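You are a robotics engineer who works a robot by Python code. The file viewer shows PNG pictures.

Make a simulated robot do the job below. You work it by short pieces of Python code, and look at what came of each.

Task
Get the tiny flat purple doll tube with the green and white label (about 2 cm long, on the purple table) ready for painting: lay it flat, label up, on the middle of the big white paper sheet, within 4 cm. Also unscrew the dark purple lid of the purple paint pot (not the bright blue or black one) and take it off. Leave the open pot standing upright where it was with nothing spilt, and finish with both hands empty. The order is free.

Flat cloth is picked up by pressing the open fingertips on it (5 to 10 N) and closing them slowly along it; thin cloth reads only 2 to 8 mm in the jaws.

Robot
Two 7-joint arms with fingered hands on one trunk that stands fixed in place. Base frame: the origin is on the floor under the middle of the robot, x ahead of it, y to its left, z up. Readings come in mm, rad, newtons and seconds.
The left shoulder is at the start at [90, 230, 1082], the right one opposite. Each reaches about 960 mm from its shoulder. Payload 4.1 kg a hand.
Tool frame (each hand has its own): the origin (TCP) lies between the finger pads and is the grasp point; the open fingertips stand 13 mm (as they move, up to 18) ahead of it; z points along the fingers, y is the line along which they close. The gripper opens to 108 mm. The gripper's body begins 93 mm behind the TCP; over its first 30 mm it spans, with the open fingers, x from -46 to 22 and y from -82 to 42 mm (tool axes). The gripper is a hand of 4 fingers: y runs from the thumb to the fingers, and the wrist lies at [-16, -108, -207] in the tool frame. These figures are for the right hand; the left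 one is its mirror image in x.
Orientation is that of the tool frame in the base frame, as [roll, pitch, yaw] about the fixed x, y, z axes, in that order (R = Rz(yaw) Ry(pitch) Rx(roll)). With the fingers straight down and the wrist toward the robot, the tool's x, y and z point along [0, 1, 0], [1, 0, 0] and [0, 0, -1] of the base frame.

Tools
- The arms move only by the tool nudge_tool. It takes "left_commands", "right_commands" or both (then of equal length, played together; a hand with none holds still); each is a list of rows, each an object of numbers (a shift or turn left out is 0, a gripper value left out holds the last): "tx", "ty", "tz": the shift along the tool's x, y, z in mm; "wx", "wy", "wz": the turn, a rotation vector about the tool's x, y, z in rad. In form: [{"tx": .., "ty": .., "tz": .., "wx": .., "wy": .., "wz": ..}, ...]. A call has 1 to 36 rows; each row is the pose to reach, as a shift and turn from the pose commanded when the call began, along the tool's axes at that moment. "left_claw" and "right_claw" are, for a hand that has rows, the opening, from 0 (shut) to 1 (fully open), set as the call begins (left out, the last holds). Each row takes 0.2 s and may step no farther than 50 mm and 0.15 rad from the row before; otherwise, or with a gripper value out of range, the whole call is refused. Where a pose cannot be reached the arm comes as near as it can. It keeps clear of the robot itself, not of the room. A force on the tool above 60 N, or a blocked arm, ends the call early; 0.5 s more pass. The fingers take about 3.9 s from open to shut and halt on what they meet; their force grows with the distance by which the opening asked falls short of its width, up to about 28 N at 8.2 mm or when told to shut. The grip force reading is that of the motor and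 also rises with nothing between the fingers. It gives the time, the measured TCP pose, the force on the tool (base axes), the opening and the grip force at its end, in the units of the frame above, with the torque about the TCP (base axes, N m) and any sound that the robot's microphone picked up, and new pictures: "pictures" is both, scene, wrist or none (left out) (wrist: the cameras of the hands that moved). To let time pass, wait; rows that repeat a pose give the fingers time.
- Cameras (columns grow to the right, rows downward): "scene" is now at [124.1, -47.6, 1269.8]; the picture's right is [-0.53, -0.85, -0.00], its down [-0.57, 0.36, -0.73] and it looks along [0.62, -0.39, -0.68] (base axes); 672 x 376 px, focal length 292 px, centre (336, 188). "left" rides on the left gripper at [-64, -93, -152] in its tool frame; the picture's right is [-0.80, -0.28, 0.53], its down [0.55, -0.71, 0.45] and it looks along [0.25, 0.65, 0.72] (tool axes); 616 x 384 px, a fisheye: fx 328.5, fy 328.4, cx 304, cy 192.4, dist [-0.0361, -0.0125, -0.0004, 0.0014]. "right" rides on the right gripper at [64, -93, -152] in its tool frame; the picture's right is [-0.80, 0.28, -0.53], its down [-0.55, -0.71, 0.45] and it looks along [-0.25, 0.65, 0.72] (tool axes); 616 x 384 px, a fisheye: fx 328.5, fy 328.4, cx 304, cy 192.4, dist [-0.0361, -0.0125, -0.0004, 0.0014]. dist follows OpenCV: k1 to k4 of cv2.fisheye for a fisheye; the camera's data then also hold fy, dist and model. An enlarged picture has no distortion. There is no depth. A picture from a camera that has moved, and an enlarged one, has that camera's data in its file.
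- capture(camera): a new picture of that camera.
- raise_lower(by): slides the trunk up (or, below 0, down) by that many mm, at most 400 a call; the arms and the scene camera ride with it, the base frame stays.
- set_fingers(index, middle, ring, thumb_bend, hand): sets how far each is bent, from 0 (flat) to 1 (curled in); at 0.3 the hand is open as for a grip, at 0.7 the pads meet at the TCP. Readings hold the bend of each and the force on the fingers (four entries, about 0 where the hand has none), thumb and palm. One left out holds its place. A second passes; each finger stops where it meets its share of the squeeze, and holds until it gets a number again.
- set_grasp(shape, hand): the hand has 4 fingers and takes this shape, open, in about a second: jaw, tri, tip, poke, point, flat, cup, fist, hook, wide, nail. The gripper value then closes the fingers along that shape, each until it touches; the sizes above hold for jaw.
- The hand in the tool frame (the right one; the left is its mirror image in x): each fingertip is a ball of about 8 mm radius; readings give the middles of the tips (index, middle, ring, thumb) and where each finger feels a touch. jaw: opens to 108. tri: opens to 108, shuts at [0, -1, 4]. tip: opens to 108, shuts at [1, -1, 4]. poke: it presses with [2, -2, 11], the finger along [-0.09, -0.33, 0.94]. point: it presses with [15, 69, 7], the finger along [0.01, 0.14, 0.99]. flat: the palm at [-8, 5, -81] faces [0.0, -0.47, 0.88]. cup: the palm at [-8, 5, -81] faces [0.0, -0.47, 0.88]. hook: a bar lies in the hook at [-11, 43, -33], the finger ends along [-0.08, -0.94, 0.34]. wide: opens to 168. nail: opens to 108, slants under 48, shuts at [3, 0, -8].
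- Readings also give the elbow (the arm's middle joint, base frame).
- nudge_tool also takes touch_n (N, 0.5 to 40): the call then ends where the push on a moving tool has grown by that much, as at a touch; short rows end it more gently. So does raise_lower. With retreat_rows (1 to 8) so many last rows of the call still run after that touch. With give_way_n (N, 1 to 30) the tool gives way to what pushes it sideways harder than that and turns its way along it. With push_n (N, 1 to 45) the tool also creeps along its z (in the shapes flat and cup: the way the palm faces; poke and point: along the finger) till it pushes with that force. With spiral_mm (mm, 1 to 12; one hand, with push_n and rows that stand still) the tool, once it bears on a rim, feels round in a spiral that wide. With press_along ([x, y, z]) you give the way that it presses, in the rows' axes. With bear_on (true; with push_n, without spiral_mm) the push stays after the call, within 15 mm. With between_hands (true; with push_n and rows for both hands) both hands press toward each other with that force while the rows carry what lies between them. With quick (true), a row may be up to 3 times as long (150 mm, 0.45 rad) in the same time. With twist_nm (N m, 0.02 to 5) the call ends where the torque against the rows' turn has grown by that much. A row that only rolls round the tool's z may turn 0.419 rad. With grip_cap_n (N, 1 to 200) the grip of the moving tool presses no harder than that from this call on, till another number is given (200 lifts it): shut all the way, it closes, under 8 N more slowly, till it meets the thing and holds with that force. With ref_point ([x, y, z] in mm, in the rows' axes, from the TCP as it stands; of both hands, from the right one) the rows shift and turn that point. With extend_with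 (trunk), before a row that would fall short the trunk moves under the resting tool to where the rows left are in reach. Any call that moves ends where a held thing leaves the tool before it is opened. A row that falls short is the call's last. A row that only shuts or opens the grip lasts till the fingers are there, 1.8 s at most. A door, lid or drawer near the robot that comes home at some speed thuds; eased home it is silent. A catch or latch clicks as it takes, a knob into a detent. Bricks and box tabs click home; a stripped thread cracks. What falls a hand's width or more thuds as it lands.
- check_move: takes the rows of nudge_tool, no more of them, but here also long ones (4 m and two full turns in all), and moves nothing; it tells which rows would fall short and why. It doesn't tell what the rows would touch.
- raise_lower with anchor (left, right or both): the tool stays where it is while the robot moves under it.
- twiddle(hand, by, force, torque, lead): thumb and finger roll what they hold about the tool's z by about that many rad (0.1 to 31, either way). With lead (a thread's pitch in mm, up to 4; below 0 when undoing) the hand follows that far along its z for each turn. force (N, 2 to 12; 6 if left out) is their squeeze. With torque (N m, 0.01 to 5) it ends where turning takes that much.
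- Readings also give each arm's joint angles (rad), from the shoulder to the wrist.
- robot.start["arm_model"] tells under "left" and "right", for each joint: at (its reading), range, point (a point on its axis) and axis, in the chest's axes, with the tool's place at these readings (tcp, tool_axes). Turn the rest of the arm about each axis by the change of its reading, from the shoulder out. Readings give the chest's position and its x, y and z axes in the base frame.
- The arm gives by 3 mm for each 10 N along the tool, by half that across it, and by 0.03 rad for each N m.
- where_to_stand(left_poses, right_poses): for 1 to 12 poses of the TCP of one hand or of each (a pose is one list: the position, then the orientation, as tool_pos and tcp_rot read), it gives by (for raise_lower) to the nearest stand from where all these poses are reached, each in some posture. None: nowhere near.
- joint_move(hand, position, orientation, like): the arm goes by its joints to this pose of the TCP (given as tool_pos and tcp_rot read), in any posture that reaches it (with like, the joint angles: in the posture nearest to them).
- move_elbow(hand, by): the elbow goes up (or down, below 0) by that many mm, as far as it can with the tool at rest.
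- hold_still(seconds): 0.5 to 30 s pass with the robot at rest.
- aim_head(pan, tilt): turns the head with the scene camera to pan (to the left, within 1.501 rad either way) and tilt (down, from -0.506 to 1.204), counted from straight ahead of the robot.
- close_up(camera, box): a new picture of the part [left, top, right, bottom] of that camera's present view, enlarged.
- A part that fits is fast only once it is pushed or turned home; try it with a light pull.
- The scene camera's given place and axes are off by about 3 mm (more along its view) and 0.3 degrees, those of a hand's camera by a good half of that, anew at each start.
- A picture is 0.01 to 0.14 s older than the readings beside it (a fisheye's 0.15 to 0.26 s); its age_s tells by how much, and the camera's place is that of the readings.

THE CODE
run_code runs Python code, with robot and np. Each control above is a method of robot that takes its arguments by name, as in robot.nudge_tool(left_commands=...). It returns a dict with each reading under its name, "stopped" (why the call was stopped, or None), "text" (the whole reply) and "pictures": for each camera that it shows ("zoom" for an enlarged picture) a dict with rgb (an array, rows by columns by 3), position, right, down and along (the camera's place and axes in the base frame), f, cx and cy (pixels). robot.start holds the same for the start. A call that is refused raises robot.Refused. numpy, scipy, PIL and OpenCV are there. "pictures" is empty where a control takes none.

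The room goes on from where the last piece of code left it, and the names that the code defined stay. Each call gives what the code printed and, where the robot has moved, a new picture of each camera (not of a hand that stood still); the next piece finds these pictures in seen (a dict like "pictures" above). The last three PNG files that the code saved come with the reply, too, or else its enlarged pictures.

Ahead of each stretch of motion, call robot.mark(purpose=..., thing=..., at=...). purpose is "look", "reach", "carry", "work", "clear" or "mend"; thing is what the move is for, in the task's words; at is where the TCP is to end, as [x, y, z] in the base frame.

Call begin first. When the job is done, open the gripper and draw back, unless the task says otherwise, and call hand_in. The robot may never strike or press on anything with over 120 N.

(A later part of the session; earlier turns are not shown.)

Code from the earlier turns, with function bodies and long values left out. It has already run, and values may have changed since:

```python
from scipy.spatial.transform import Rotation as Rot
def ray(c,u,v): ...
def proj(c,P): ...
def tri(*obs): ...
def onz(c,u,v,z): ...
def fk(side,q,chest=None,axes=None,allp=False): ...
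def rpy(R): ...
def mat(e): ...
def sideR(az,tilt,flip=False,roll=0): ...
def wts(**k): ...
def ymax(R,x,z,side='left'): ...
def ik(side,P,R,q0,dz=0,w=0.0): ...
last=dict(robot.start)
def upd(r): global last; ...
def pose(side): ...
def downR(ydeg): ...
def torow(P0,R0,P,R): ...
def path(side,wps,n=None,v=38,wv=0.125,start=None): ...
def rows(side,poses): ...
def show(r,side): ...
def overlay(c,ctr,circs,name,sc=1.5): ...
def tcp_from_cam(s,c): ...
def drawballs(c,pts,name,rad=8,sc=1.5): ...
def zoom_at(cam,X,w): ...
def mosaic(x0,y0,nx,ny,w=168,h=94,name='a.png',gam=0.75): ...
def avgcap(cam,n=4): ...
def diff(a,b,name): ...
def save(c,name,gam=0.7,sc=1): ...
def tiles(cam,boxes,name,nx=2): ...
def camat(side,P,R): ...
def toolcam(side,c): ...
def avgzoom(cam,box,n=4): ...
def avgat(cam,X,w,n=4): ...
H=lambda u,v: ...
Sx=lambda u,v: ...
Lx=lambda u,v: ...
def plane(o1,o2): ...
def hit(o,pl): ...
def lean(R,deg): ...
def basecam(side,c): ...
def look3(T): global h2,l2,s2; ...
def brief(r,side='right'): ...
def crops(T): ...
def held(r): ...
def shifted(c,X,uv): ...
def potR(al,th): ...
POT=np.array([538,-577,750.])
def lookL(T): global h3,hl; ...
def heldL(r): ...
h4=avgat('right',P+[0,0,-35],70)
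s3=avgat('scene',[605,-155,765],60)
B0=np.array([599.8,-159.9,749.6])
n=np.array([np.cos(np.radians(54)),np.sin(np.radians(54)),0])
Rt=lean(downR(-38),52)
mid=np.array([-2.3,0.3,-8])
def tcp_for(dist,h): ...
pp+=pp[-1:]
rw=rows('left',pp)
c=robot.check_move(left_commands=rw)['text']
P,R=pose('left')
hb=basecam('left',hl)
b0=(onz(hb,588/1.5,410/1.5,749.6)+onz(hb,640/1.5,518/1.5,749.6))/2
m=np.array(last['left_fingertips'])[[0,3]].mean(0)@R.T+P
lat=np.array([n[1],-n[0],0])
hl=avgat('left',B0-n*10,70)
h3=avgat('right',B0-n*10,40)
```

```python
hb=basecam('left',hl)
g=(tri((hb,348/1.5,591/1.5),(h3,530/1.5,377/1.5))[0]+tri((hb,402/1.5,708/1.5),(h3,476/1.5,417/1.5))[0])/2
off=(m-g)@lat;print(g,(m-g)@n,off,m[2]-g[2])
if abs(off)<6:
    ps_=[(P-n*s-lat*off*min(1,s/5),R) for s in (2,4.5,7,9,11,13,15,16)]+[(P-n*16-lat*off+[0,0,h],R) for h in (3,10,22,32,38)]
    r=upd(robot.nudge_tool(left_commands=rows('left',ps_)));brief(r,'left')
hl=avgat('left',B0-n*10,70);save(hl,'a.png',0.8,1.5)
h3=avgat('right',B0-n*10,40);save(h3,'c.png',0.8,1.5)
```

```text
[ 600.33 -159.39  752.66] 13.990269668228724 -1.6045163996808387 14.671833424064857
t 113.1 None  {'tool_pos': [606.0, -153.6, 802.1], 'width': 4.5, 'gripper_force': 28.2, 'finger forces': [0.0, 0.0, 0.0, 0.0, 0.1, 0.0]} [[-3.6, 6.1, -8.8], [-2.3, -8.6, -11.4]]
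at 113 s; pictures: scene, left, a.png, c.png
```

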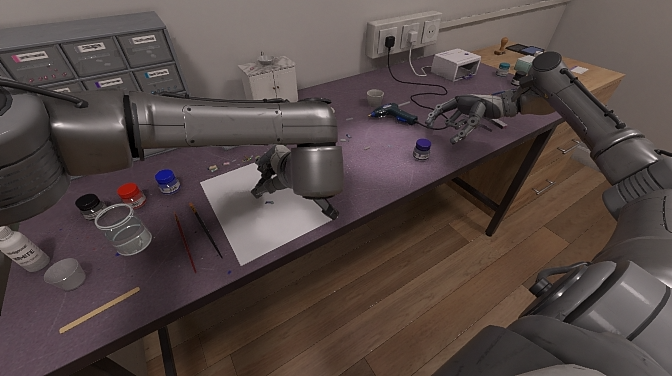

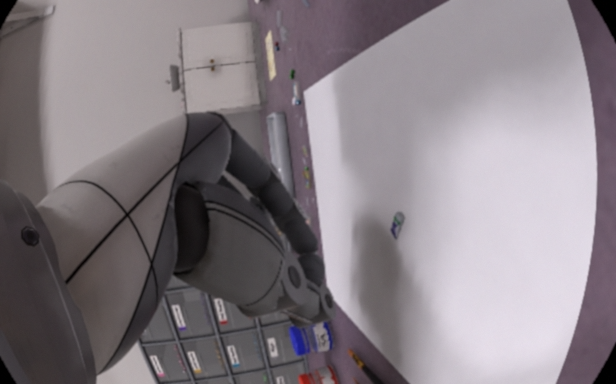

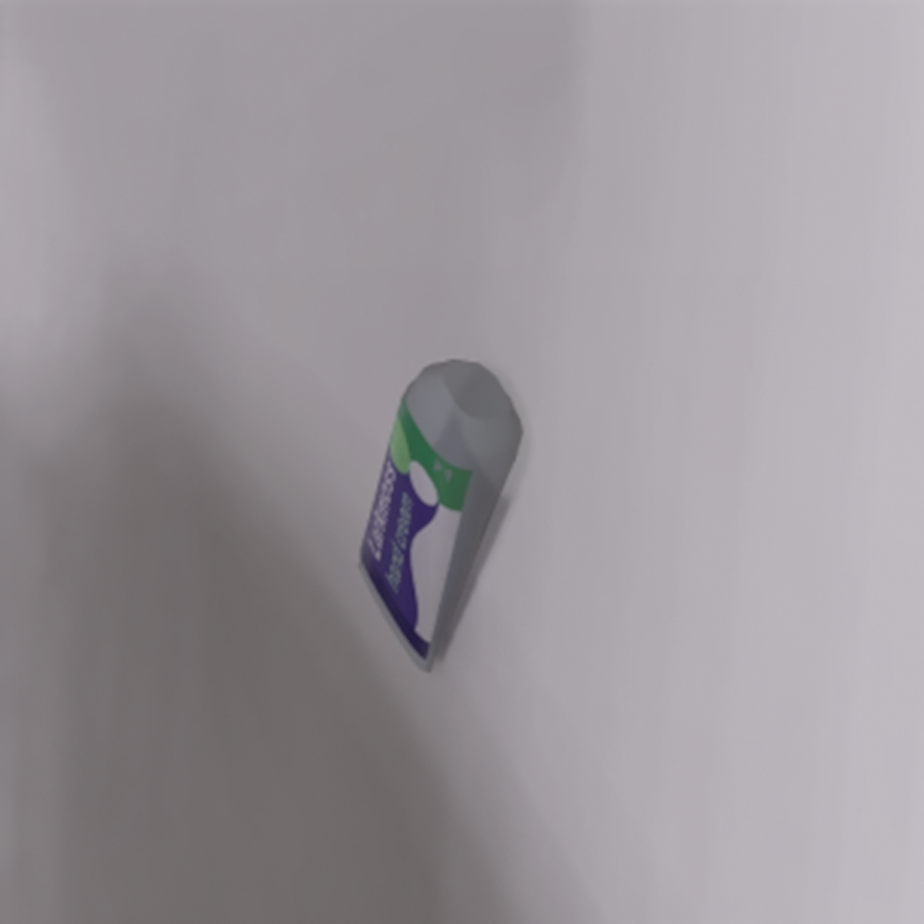

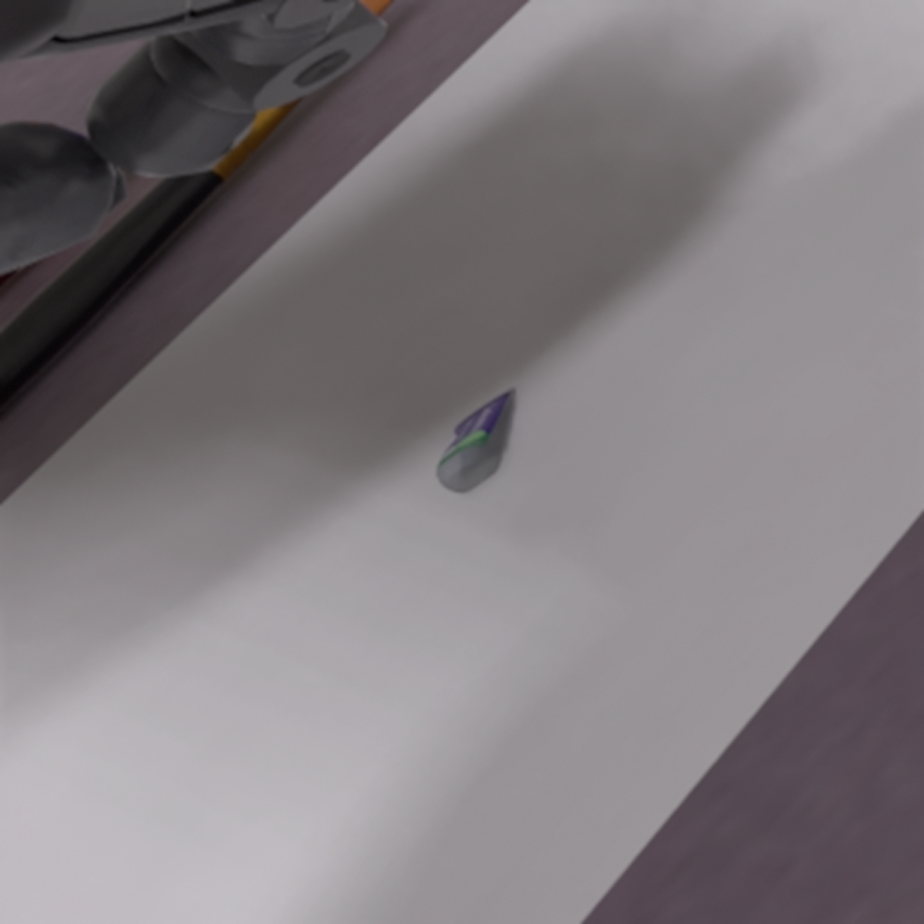

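```python
sh2=avgzoom('scene',[170,150,390,280],2);save(sh2,'a.png',0.9,1.5)
hp=avgat('right',POT+[0,0,22],110);hpb=basecam('right',hp)
im=hp['rgb'].astype(float)
overlay(hpb,POT,[(18.5,794),(18.7,784),(21,774),(21,752)],'b.png',sc=2)
```

```text
at 113 s; pictures: a.png, b.png
```

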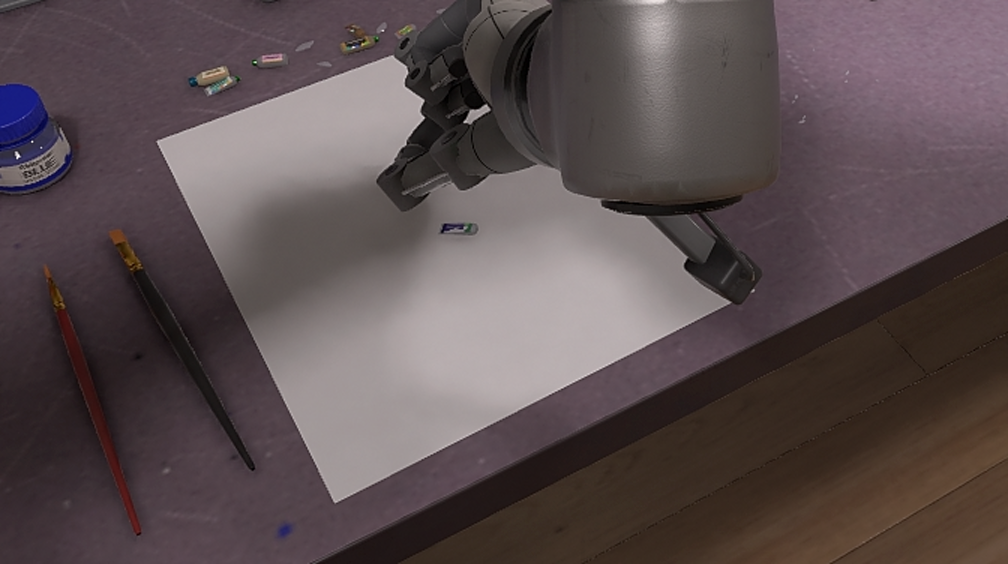

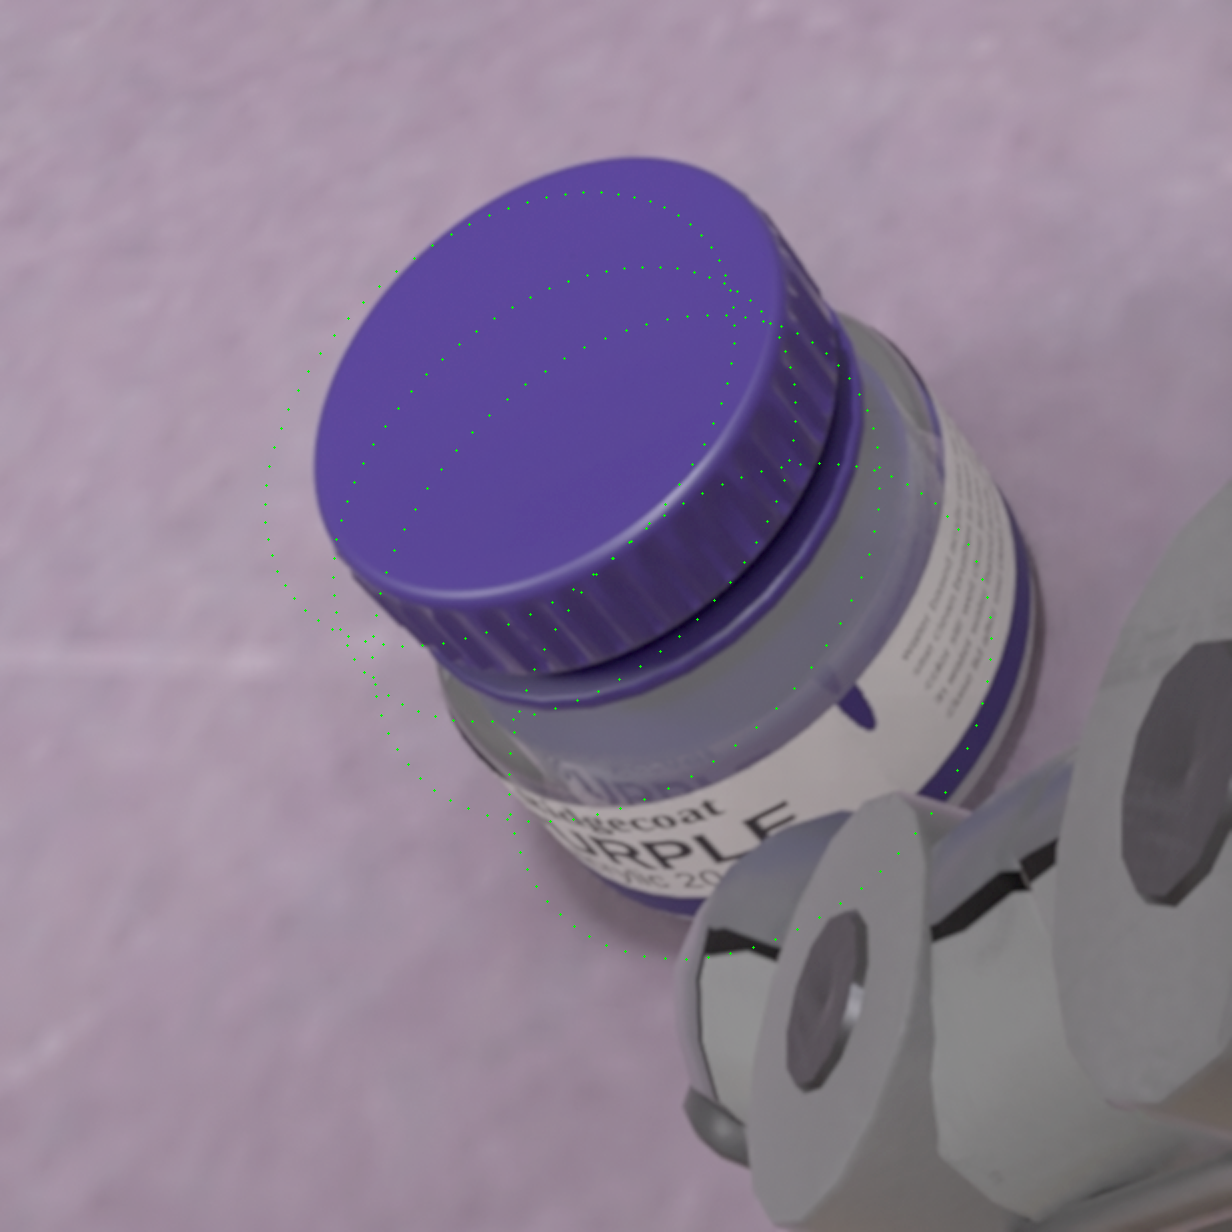

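```python
c1,c2=onz(sh2,158/1.5,141/1.5,752),onz(sh2,335/1.5,503/1.5,752)
e=(c1-c2)/np.linalg.norm(c1-c2);M=(c1+c2)/2+108*np.array([e[1],-e[0],0])
tb=onz(sh2,459/1.5,229/1.5,754);print(c1,c2,M,tb,np.linalg.norm((tb-M)[:2]))
for z in (792,794,796): print(z,onz(hpb,550/2,372/2,z))
P,R=pose('right');tw=np.array(last['right_fingertips'])@R.T+P
sp=avgat('scene',POT+[0,-25,40],80);drawballs(sp,tw[[0,1,3]],'a.png',rad=7.7,sc=2)
overlay(hpb,onz(hpb,550/2,372/2,794),[(18.5,794),(18.7,784),(21,774),(21,752)],'b.png',sc=1.5)
print(tw)
```

```text
[753.41 -51.82 752.  ] [473.34 -59.03 752.  ] [ 616.16 -163.39  752.  ] [ 596.22 -167.6   754.  ] 20.376989429378362
792 [ 542.06 -578.71  792.  ]
794 [ 540.74 -580.34  794.  ]
796 [ 539.42 -581.96  796.  ]
[[ 577.24 -626.    822.31]
 [ 577.04 -635.97  807.92]
 [ 520.54 -694.79  830.67]
 [ 491.93 -627.52  812.45]]
at 113 s; pictures: a.png, b.png
```

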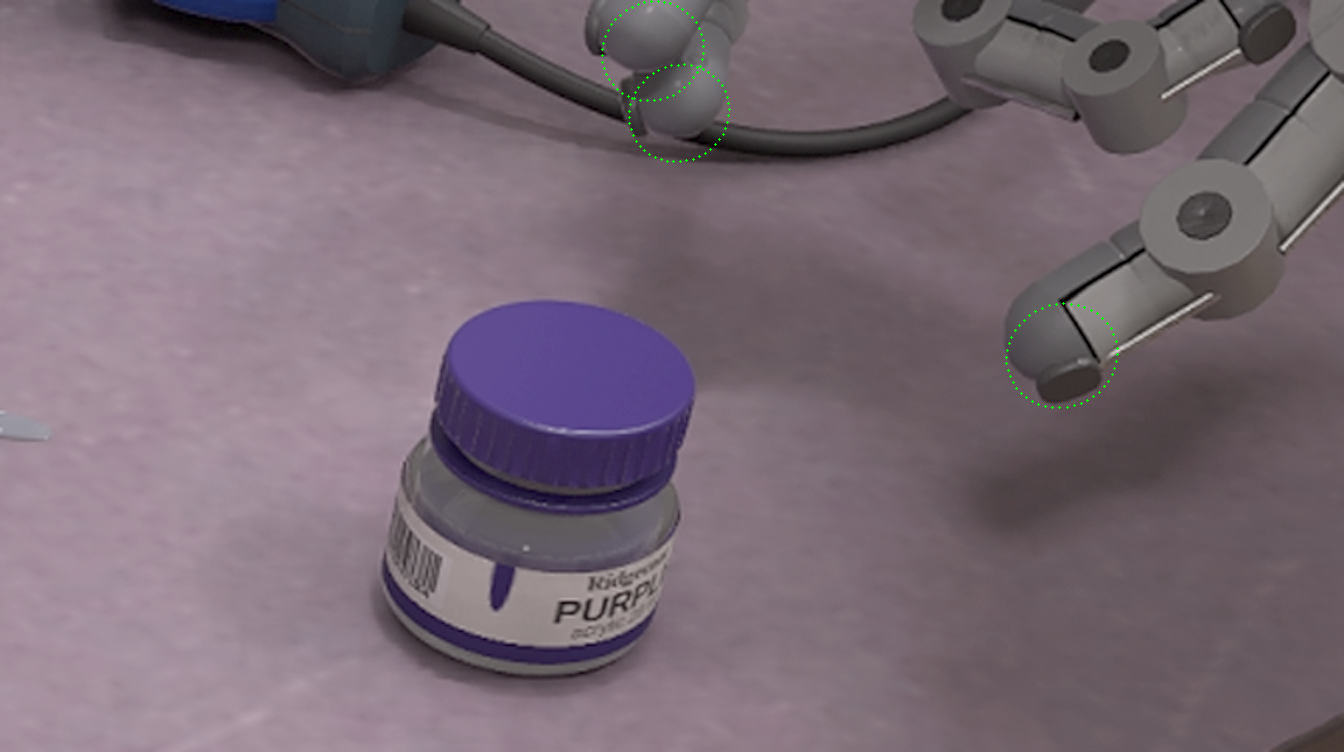

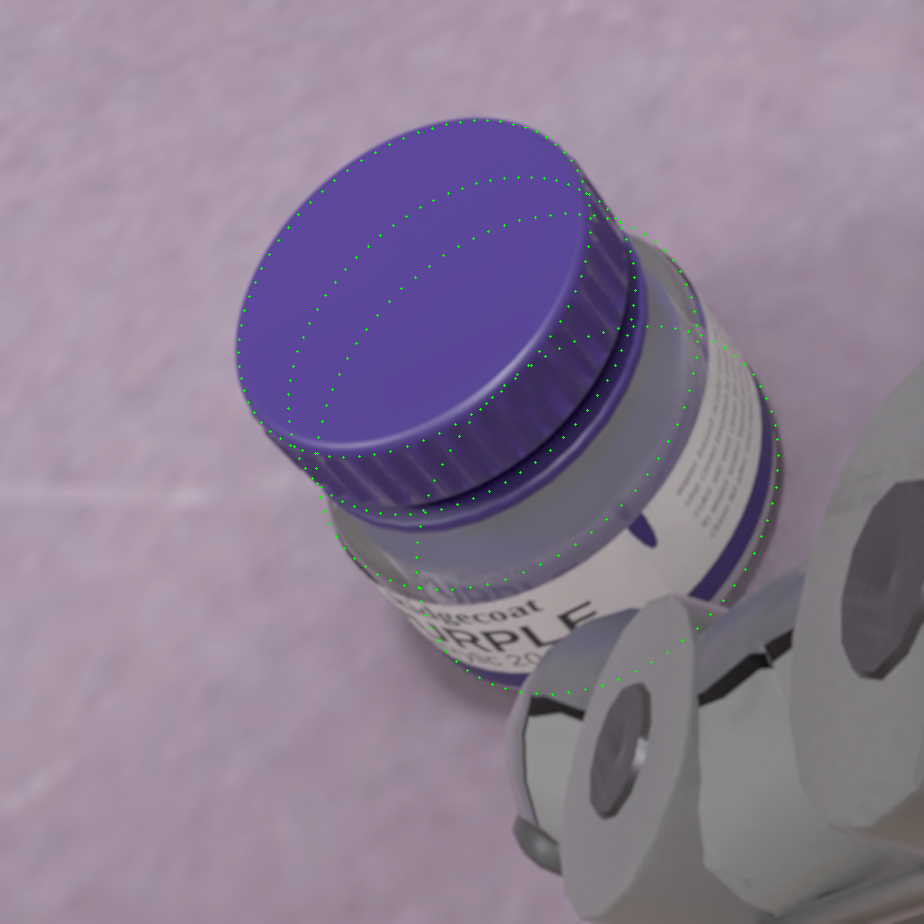

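```python
spc=shifted(sp,tw[[0,1,3]],np.array([(648,28),(676,90),(1057,337)])/2)
print(tri((spc,568/2,368/2),(hpb,550/2,372/2)))
POT=np.array([540.7,-580.3,750.]);GA=np.array([-1.5,0,3.5])
Rq=potR(85,35)
G=POT-Rq@GA;G[2]=769.3
W=np.array([505,-308,750.]);Rlid=downR(-58)
robot.mark(purpose='reach',thing='purple paint pot',at=G.tolist())
r=upd(robot.set_grasp(shape='tip',hand='left'));print(r['left_fingertips'])
pr_=path('right',[(G+[0,-16,22],Rq),(G+[0,0,5],Rq)],n=12)
pl_=path('left',[([570,-195,860],lean(downR(-48),26)),(W+[0,70,135],Rlid)],n=12)
rr,rl=rows('right',pr_+pr_[-1:]),rows('left',pl_+pl_[-1:])
c=robot.check_move(right_commands=rr,left_commands=rl)['text'];print(c)
if 'every row' in c:
    r=upd(robot.nudge_tool(right_commands=rr,left_commands=rl,left_claw=50/108,right_claw=62/108,grip_cap_n=200));brief(r,'right');brief(r,'left');print(G,r['right_fingertips'],r['left_fingertips'],r['left_joint angles'])
sp=avgat('scene',POT+[0,-10,25],80);save(sp,'a.png',0.7,2)
lp=avgat('left',POT+[0,-10,25],70);save(lp,'b.png',0.7,1.5)
hp=avgat('right',POT+[0,0,22],150);overlay(basecam('right',hp),POT,[(18.5,794),(21,752)],'c.png',sc=1.5)
```

```text
(array([ 540.9 , -580.59,  794.71]), array([0.53, 0.53]))
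[[-0.8, 63.2, 1.3], [10.2, -4.0, -51.6], [27.0, -7.7, -60.1], [8.1, -60.8, 2.2]]
every row is in reach
left fingertips at the last pose, as now bent (base frame): [[538.0, -293.0, 885.0], [511.0, -229.0, 938.0], [524.0, -217.0, 947.0], [479.0, -183.0, 885.0]]
right fingertips at the last pose, as now bent (base frame): [[583.0, -577.0, 779.0], [582.0, -587.0, 765.0], [526.0, -646.0, 786.0], [497.0, -579.0, 769.0]]
t 116.8 None  {'tool_pos': [540.0, -580.1, 774.5], 'width': 62.8, 'gripper_force': 0.0, 'finger forces': [0.0, 0.0, 0.1, 0.0, 0.0, 0.1]} [[10.0, 39.5, 3.8], [-4.1, -39.5, 3.3]]
t 116.8 None  {'tool_pos': [505.1, -237.5, 886.7], 'width': 50.0, 'gripper_force': 0.1, 'finger forces': [0.1, 0.1, 0.0, 0.1, 0.0, 0.0]} [[0.2, 33.5, 3.3], [3.4, -32.8, 2.8]]
[ 540.53 -582.3   769.3 ] [[10.0, 39.5, 3.8], [-9.8, 39.0, 4.5], [-27.5, -8.0, -59.1], [-4.1, -39.5, 3.3]] [[0.2, 33.5, 3.3], [10.2, -4.0, -51.6], [27.0, -7.7, -60.1], [3.4, -32.8, 2.8]] [1.606, 0.291, -1.072, 1.508, -1.887, 1.204, -2.592]
at 117 s; pictures: scene, right, left, a.png, b.png, c.png
```

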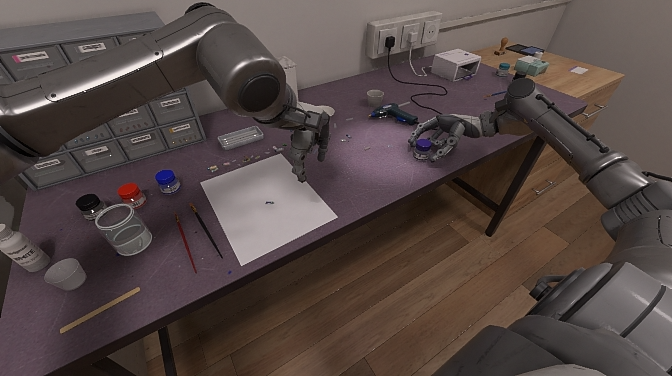

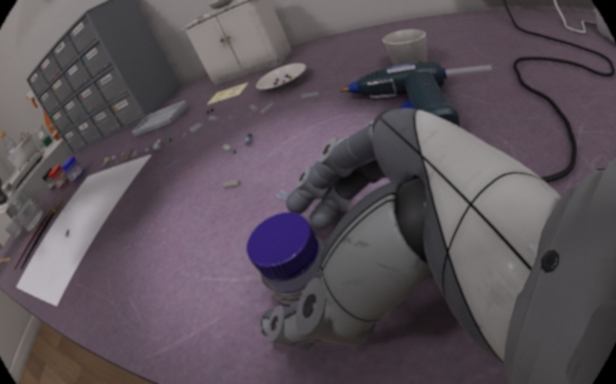

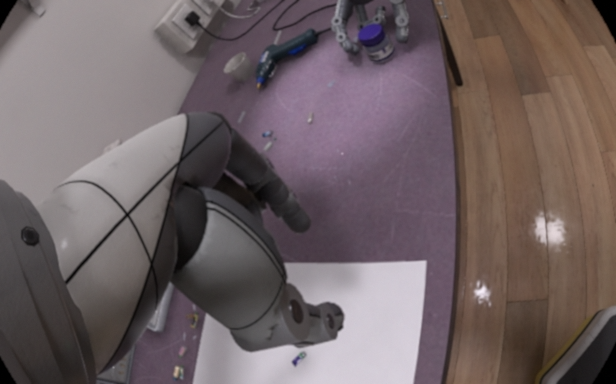

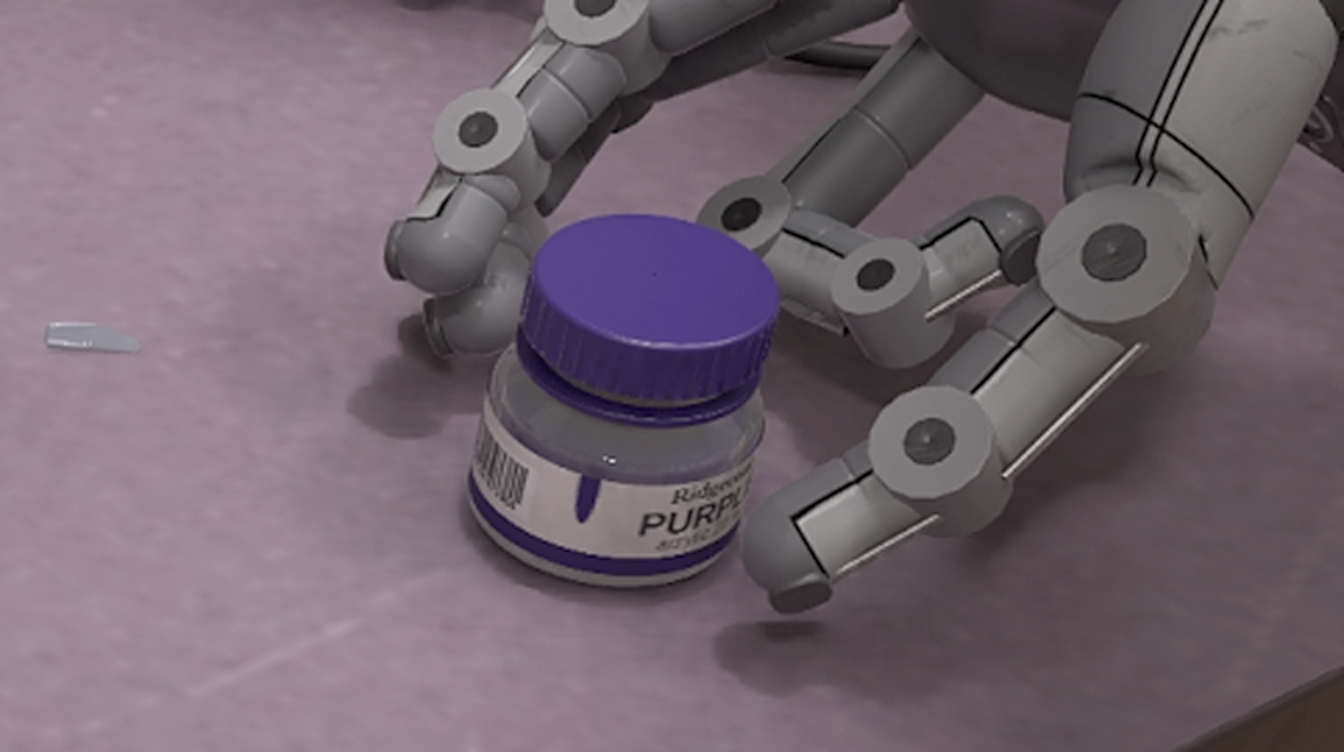

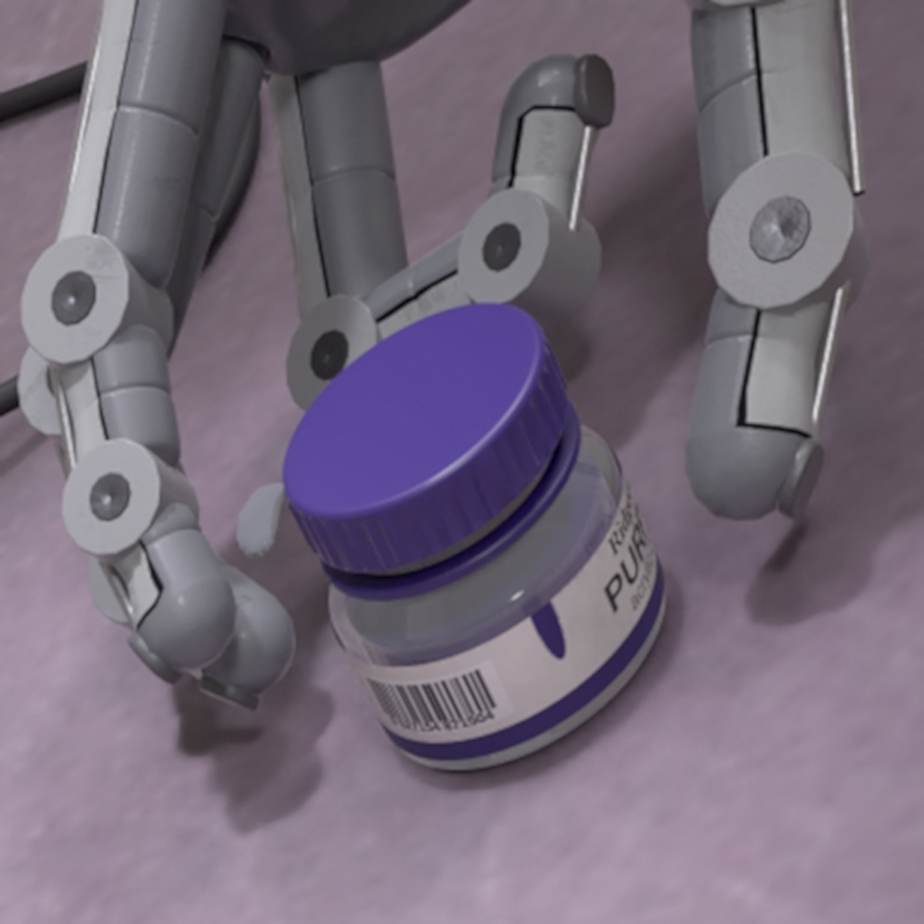

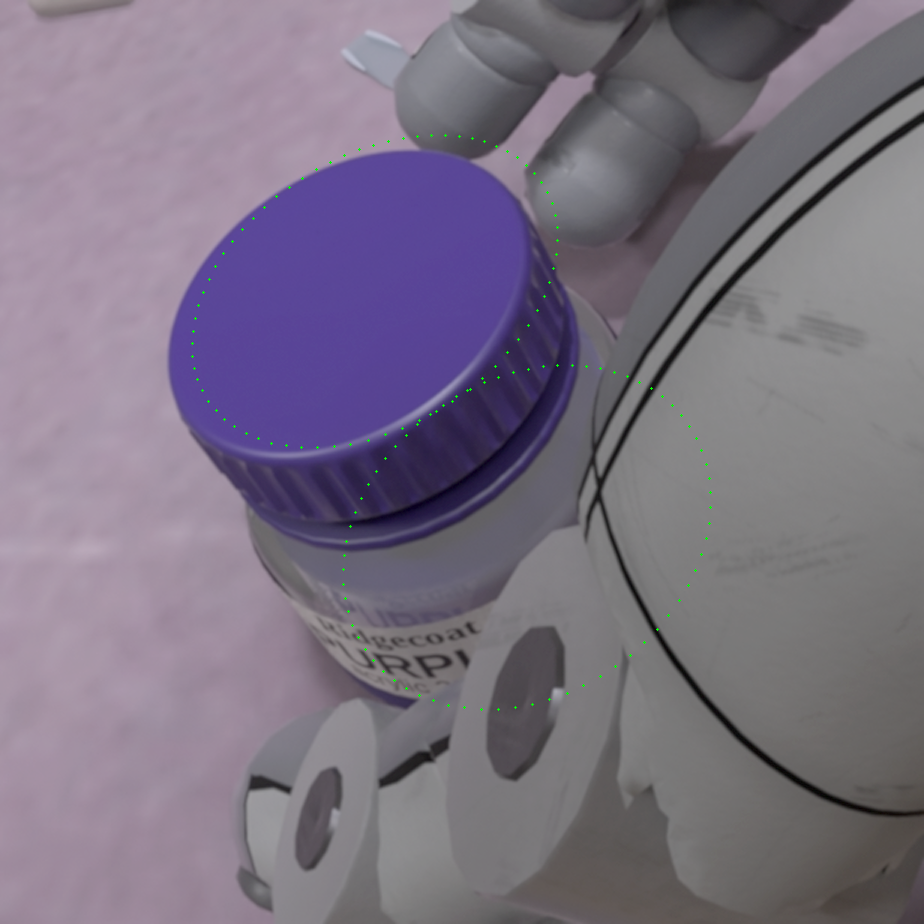

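```python
P,R=pose('right');hb=basecam('right',hp)
pc=onz(hb,352/1.5,300/1.5,794);d=pc-(P+R@GA);d[2]=0;print(pc,d)
r=upd(robot.nudge_tool(right_commands=rows('right',[(P+d*min(1,h/3)-[0,0,h],R) for h in (1.5,3,4.5,5.5)]),touch_n=2.5));brief(r)
r=upd(robot.nudge_tool(right_commands=[{'tz':0}]*6,right_claw=0,grip_cap_n=16));brief(r);print(r['right_fingertips'],r['right_contact_force'])
Ppot,Rpot=pose('right')
def lookP(Xp):
    global sp,lp,hp
    sp=avgat('scene',Xp+[0,-5,25],80,2);save(sp,'a.png',0.7,1.5)
    lp=avgat('left',Xp+[0,-5,25],70,2);save(lp,'b.png',0.7,1.3)
    hp=avgzoom('right',[205,180,355,330],2);save(hp,'c.png',0.7,1.3)
lookP(POT)
```

```text
[ 538.43 -578.97  794.  ] [-1.75 -0.87  0.  ]
t 117.8 None  {'tool_pos': [539.3, -584.5, 769.5], 'width': 62.8, 'gripper_force': 0.1, 'finger forces': [0.0, 0.1, 0.0, 0.0, 0.0, 0.0]} [[10.0, 39.5, 3.8], [-4.1, -39.5, 3.3]]
t 120.7 None  {'tool_pos': [539.2, -584.5, 769.7], 'mean force': [-0.09, -0.09, -0.09], 'width': 33.9, 'gripper_force': 15.7, 'finger forces': [8.1, 7.6, 0.1, 0.1, 14.8, 0.0], 'touch': [[8.2, 18.9, 3.8], [-7.9, 18.9, 4.8], None, [-1.8, -21.6, 4.1]]} [[10.5, 23.3, 4.1], [-1.7, -26.9, 3.1]]
[[10.5, 23.3, 4.1], [-9.2, 23.7, 4.0], [-26.5, -5.1, -70.9], [-1.7, -26.9, 3.1]] [1.2, 0.2, -0.1]
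at 121 s; pictures: scene, right, a.png, b.png, c.png
```

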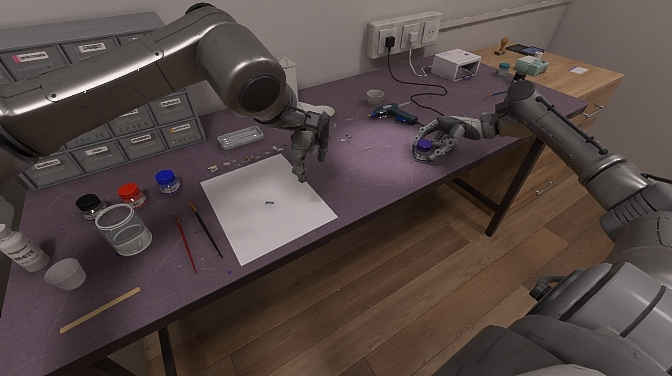

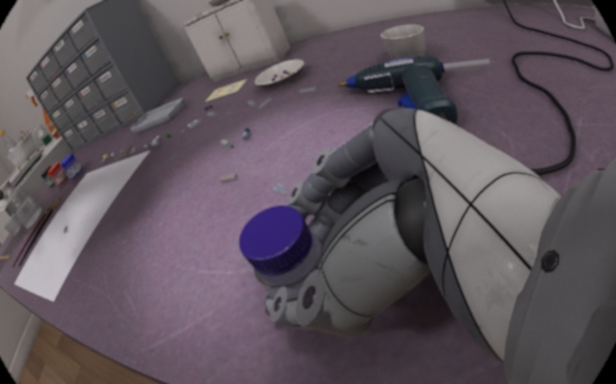

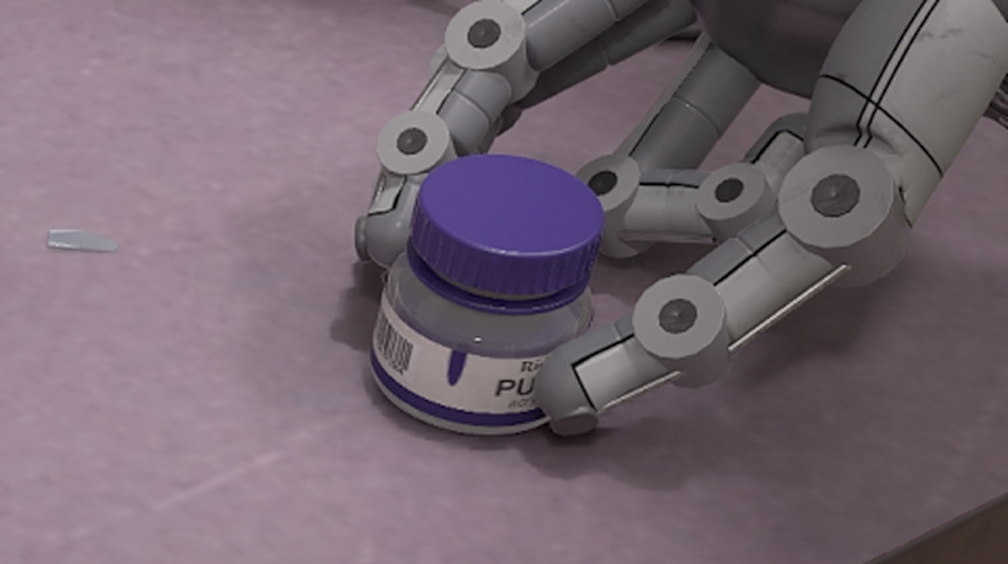

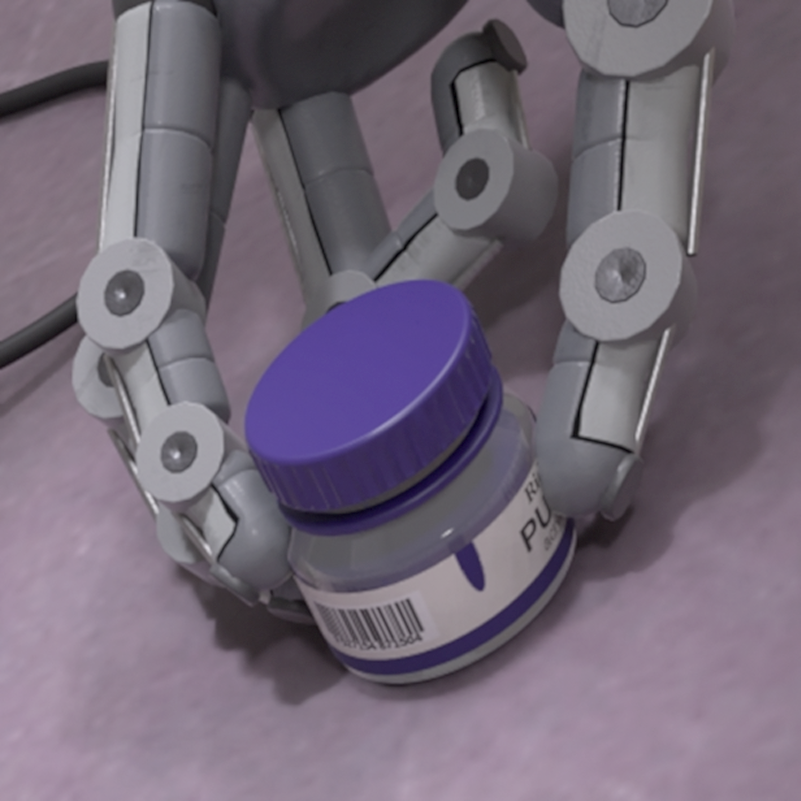

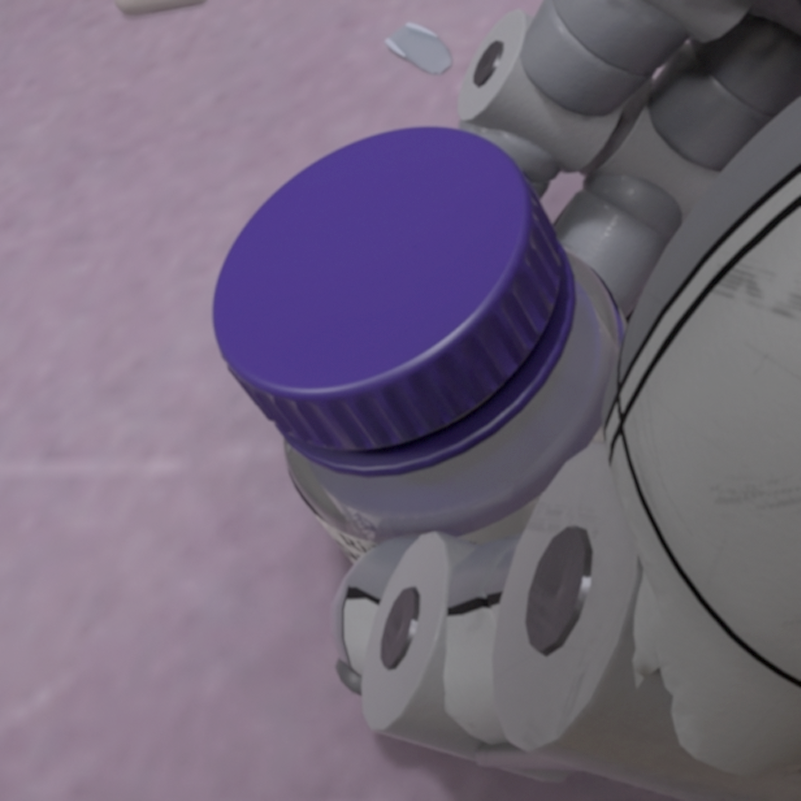

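```python
P,R=pose('right');hb=basecam('right',hp);hp0=hp
pc=onz(hb,374/1.3,259/1.3,794);LIDT=R.T@(pc-P);print(pc,LIDT)
Rw=Rot.from_euler('z',27,degrees=True).as_matrix()@R
Gw=W+[0,0,44]-Rw@LIDT;print(Gw)
robot.mark(purpose='carry',thing='purple paint pot',at=Gw.tolist())
Rz=lambda a:Rot.from_euler('z',a,degrees=True).as_matrix()
pp=path('right',[(P+[0,6,18],Rz(1)@R),(P*0.5+Gw*0.5+[0,0,24],Rz(14)@R),(Gw+[0,-8,16],Rw),(Gw+[0,0,5],Rw)],v=24)
rw=rows('right',pp);print(len(rw))
print(robot.check_move(right_commands=rows('right',[(Gw,Rw)]*5),left_commands=rows('left',[(W+[0,0,100],Rlid),(W+[0,0,42],Rlid),(W+[0,0,42],downR(-20)),(W+[0,0,42],downR(-68)),(W+[0,0,5],Rlid)]))['text'])
c=robot.check_move(right_commands=rw)['text'];print(c)
if 'every row' in c:
    r=upd(robot.nudge_tool(right_commands=rw));brief(r)
    if r['stopped'] is None:
        P,R=pose('right')
        r=upd(robot.nudge_tool(right_commands=rows('right',[(P-[0,0,h],R) for h in (1.5,3,4,5,6,7,8,9)]),touch_n=2.5));brief(r);print(r['right_contact_force'])
lookP(W)
```

```text
[ 538.12 -580.97  794.  ] [ 21.87  -1.29 -11.15]
[ 507.56 -310.66  769.7 ]
16
every row is in reach
left fingertips at the last pose, as now bent (base frame): [[522.0, -337.0, 752.0], [511.0, -300.0, 807.0], [523.0, -288.0, 816.0], [490.0, -279.0, 753.0]]
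right fingertips at the last pose, as now bent (base frame): [[525.0, -292.0, 775.0], [530.0, -301.0, 759.0], [531.0, -379.0, 787.0], [481.0, -318.0, 765.0]]
every row is in reach
right fingertips at the last pose, as now bent (base frame): [[525.0, -292.0, 780.0], [530.0, -302.0, 764.0], [531.0, -379.0, 792.0], [481.0, -318.0, 770.0]]
t 124.4 None  {'tool_pos': [506.5, -308.3, 774.7], 'width': 32.9, 'gripper_force': 16.3, 'finger forces': [6.4, 7.2, 0.1, 0.0, 14.0, 0.0], 'touch': [[6.9, 19.6, 4.6], [-9.3, 18.3, 5.0], None, [-0.6, -21.8, 3.5]]} [[10.5, 23.3, 4.1], [-2.1, -26.5, 3.2]]
t 126.3 stopped in row 7 (right hand): the force on the tool changed by as much as was asked; the commanded pose now lies on the row's line, as far along as the tool got  {'tool_pos': [507.6, -309.3, 769.0], 'width': 33.2, 'gripper_force': 16.2, 'finger forces': [7.1, 8.0, 0.0, 0.1, 14.6, 0.1], 'touch': [[8.2, 19.5, 3.6], [-9.0, 18.4, 5.4], None, [-1.1, -21.8, 4.1]]} [[11.5, 23.1, 3.6], [-2.1, -26.5, 3.2]]
[-1.1, -0.3, 0.7]
at 126 s; pictures: scene, right, a.png, b.png, c.png
```

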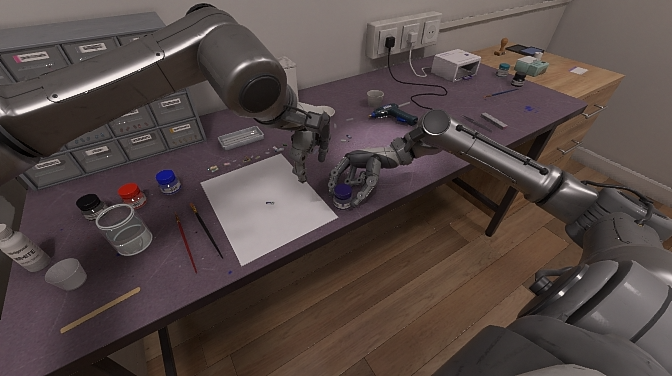

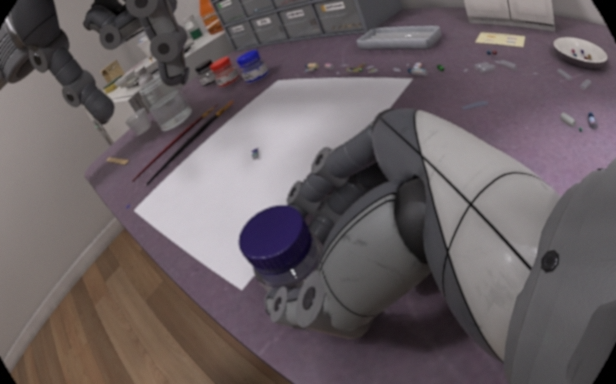

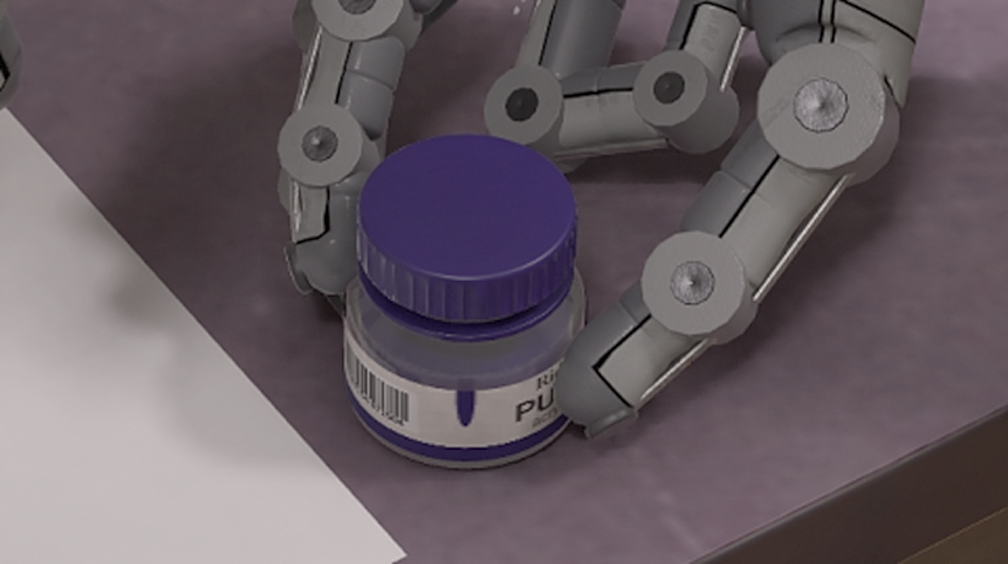

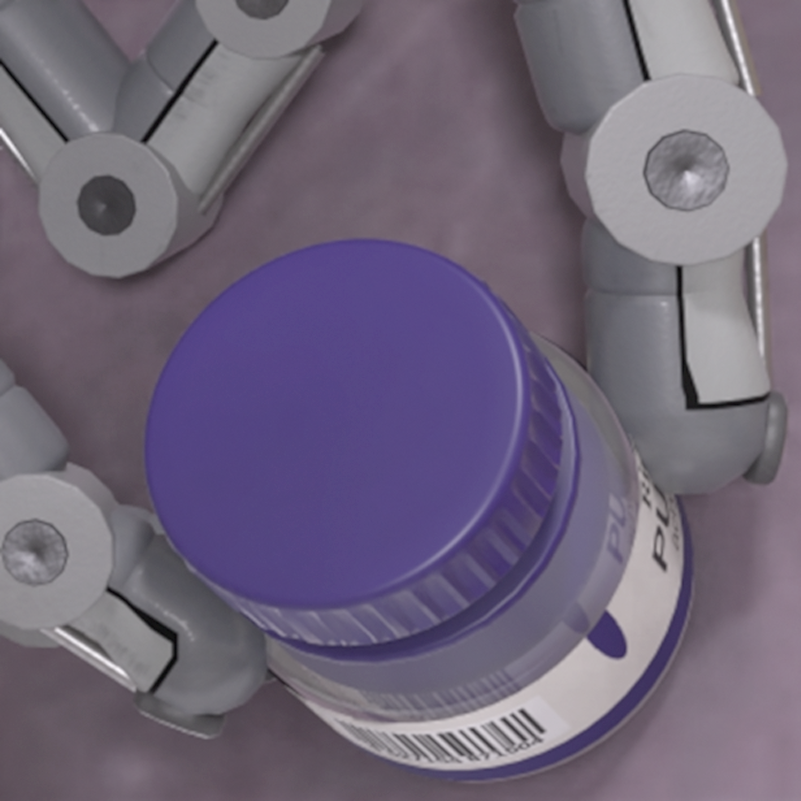

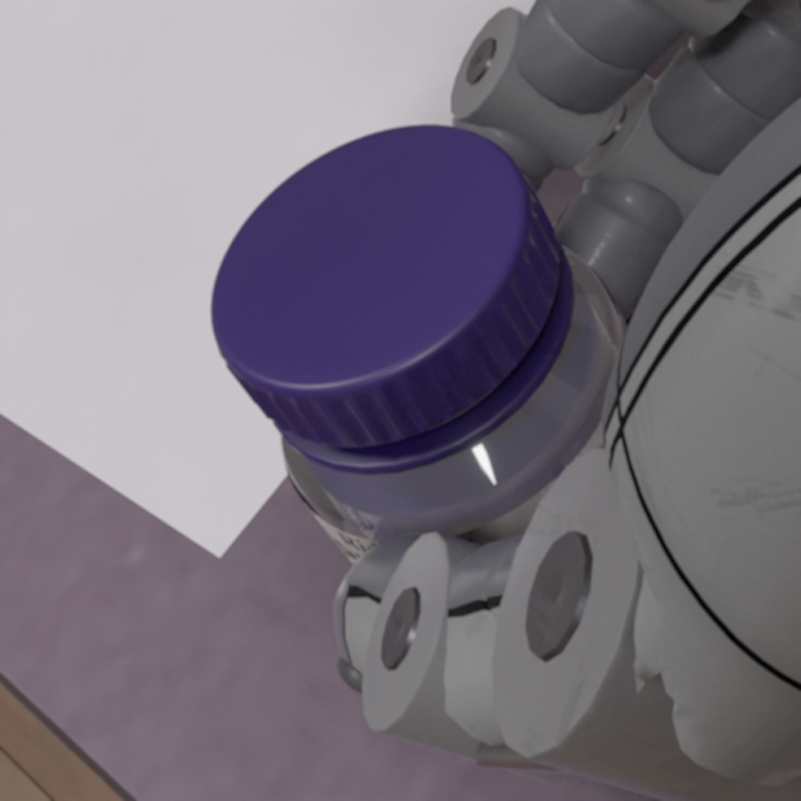

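```python
lb=basecam('left',lp);LC=onz(lb,341/1.3,425/1.3,794);print(LC,np.linalg.norm(onz(lb,146/1.3,455/1.3,794)-onz(lb,534/1.3,395/1.3,794)))
LA=np.array([1.0,0,3.0])
TLd=LC+[0,0,-4]-Rlid@LA
robot.mark(purpose='reach',thing='dark purple lid',at=TLd.tolist())
pp=path('left',[(TLd+[0,14,50],Rlid),(TLd+[0,0,18],Rlid)],v=20)
r=upd(robot.nudge_tool(left_commands=rows('left',pp+pp[-1:])));brief(r,'left')
def lookW():
    global sp,lp,hp
    sp=avgat('scene',W+[0,-10,60],130,2);save(sp,'a.png',0.7,1.8)
    lp=avgzoom('left',[245,180,395,330],2);save(lp,'b.png',0.7,1.3)
    hp=avgzoom('right',[150,110,370,330],2);save(hp,'c.png',0.7,1.3)
lookW()
```

```text
[ 503.82 -304.38  794.  ] 37.65487062842752
t 128.4 None  {'tool_pos': [503.0, -305.8, 810.4], 'width': 50.0, 'gripper_force': 0.1, 'finger forces': [0.1, 0.1, 0.0, 0.1, 0.0, 0.0]} [[0.2, 33.5, 3.3], [3.4, -32.8, 2.8]]
at 128 s; pictures: scene, left, a.png, b.png, c.png
```

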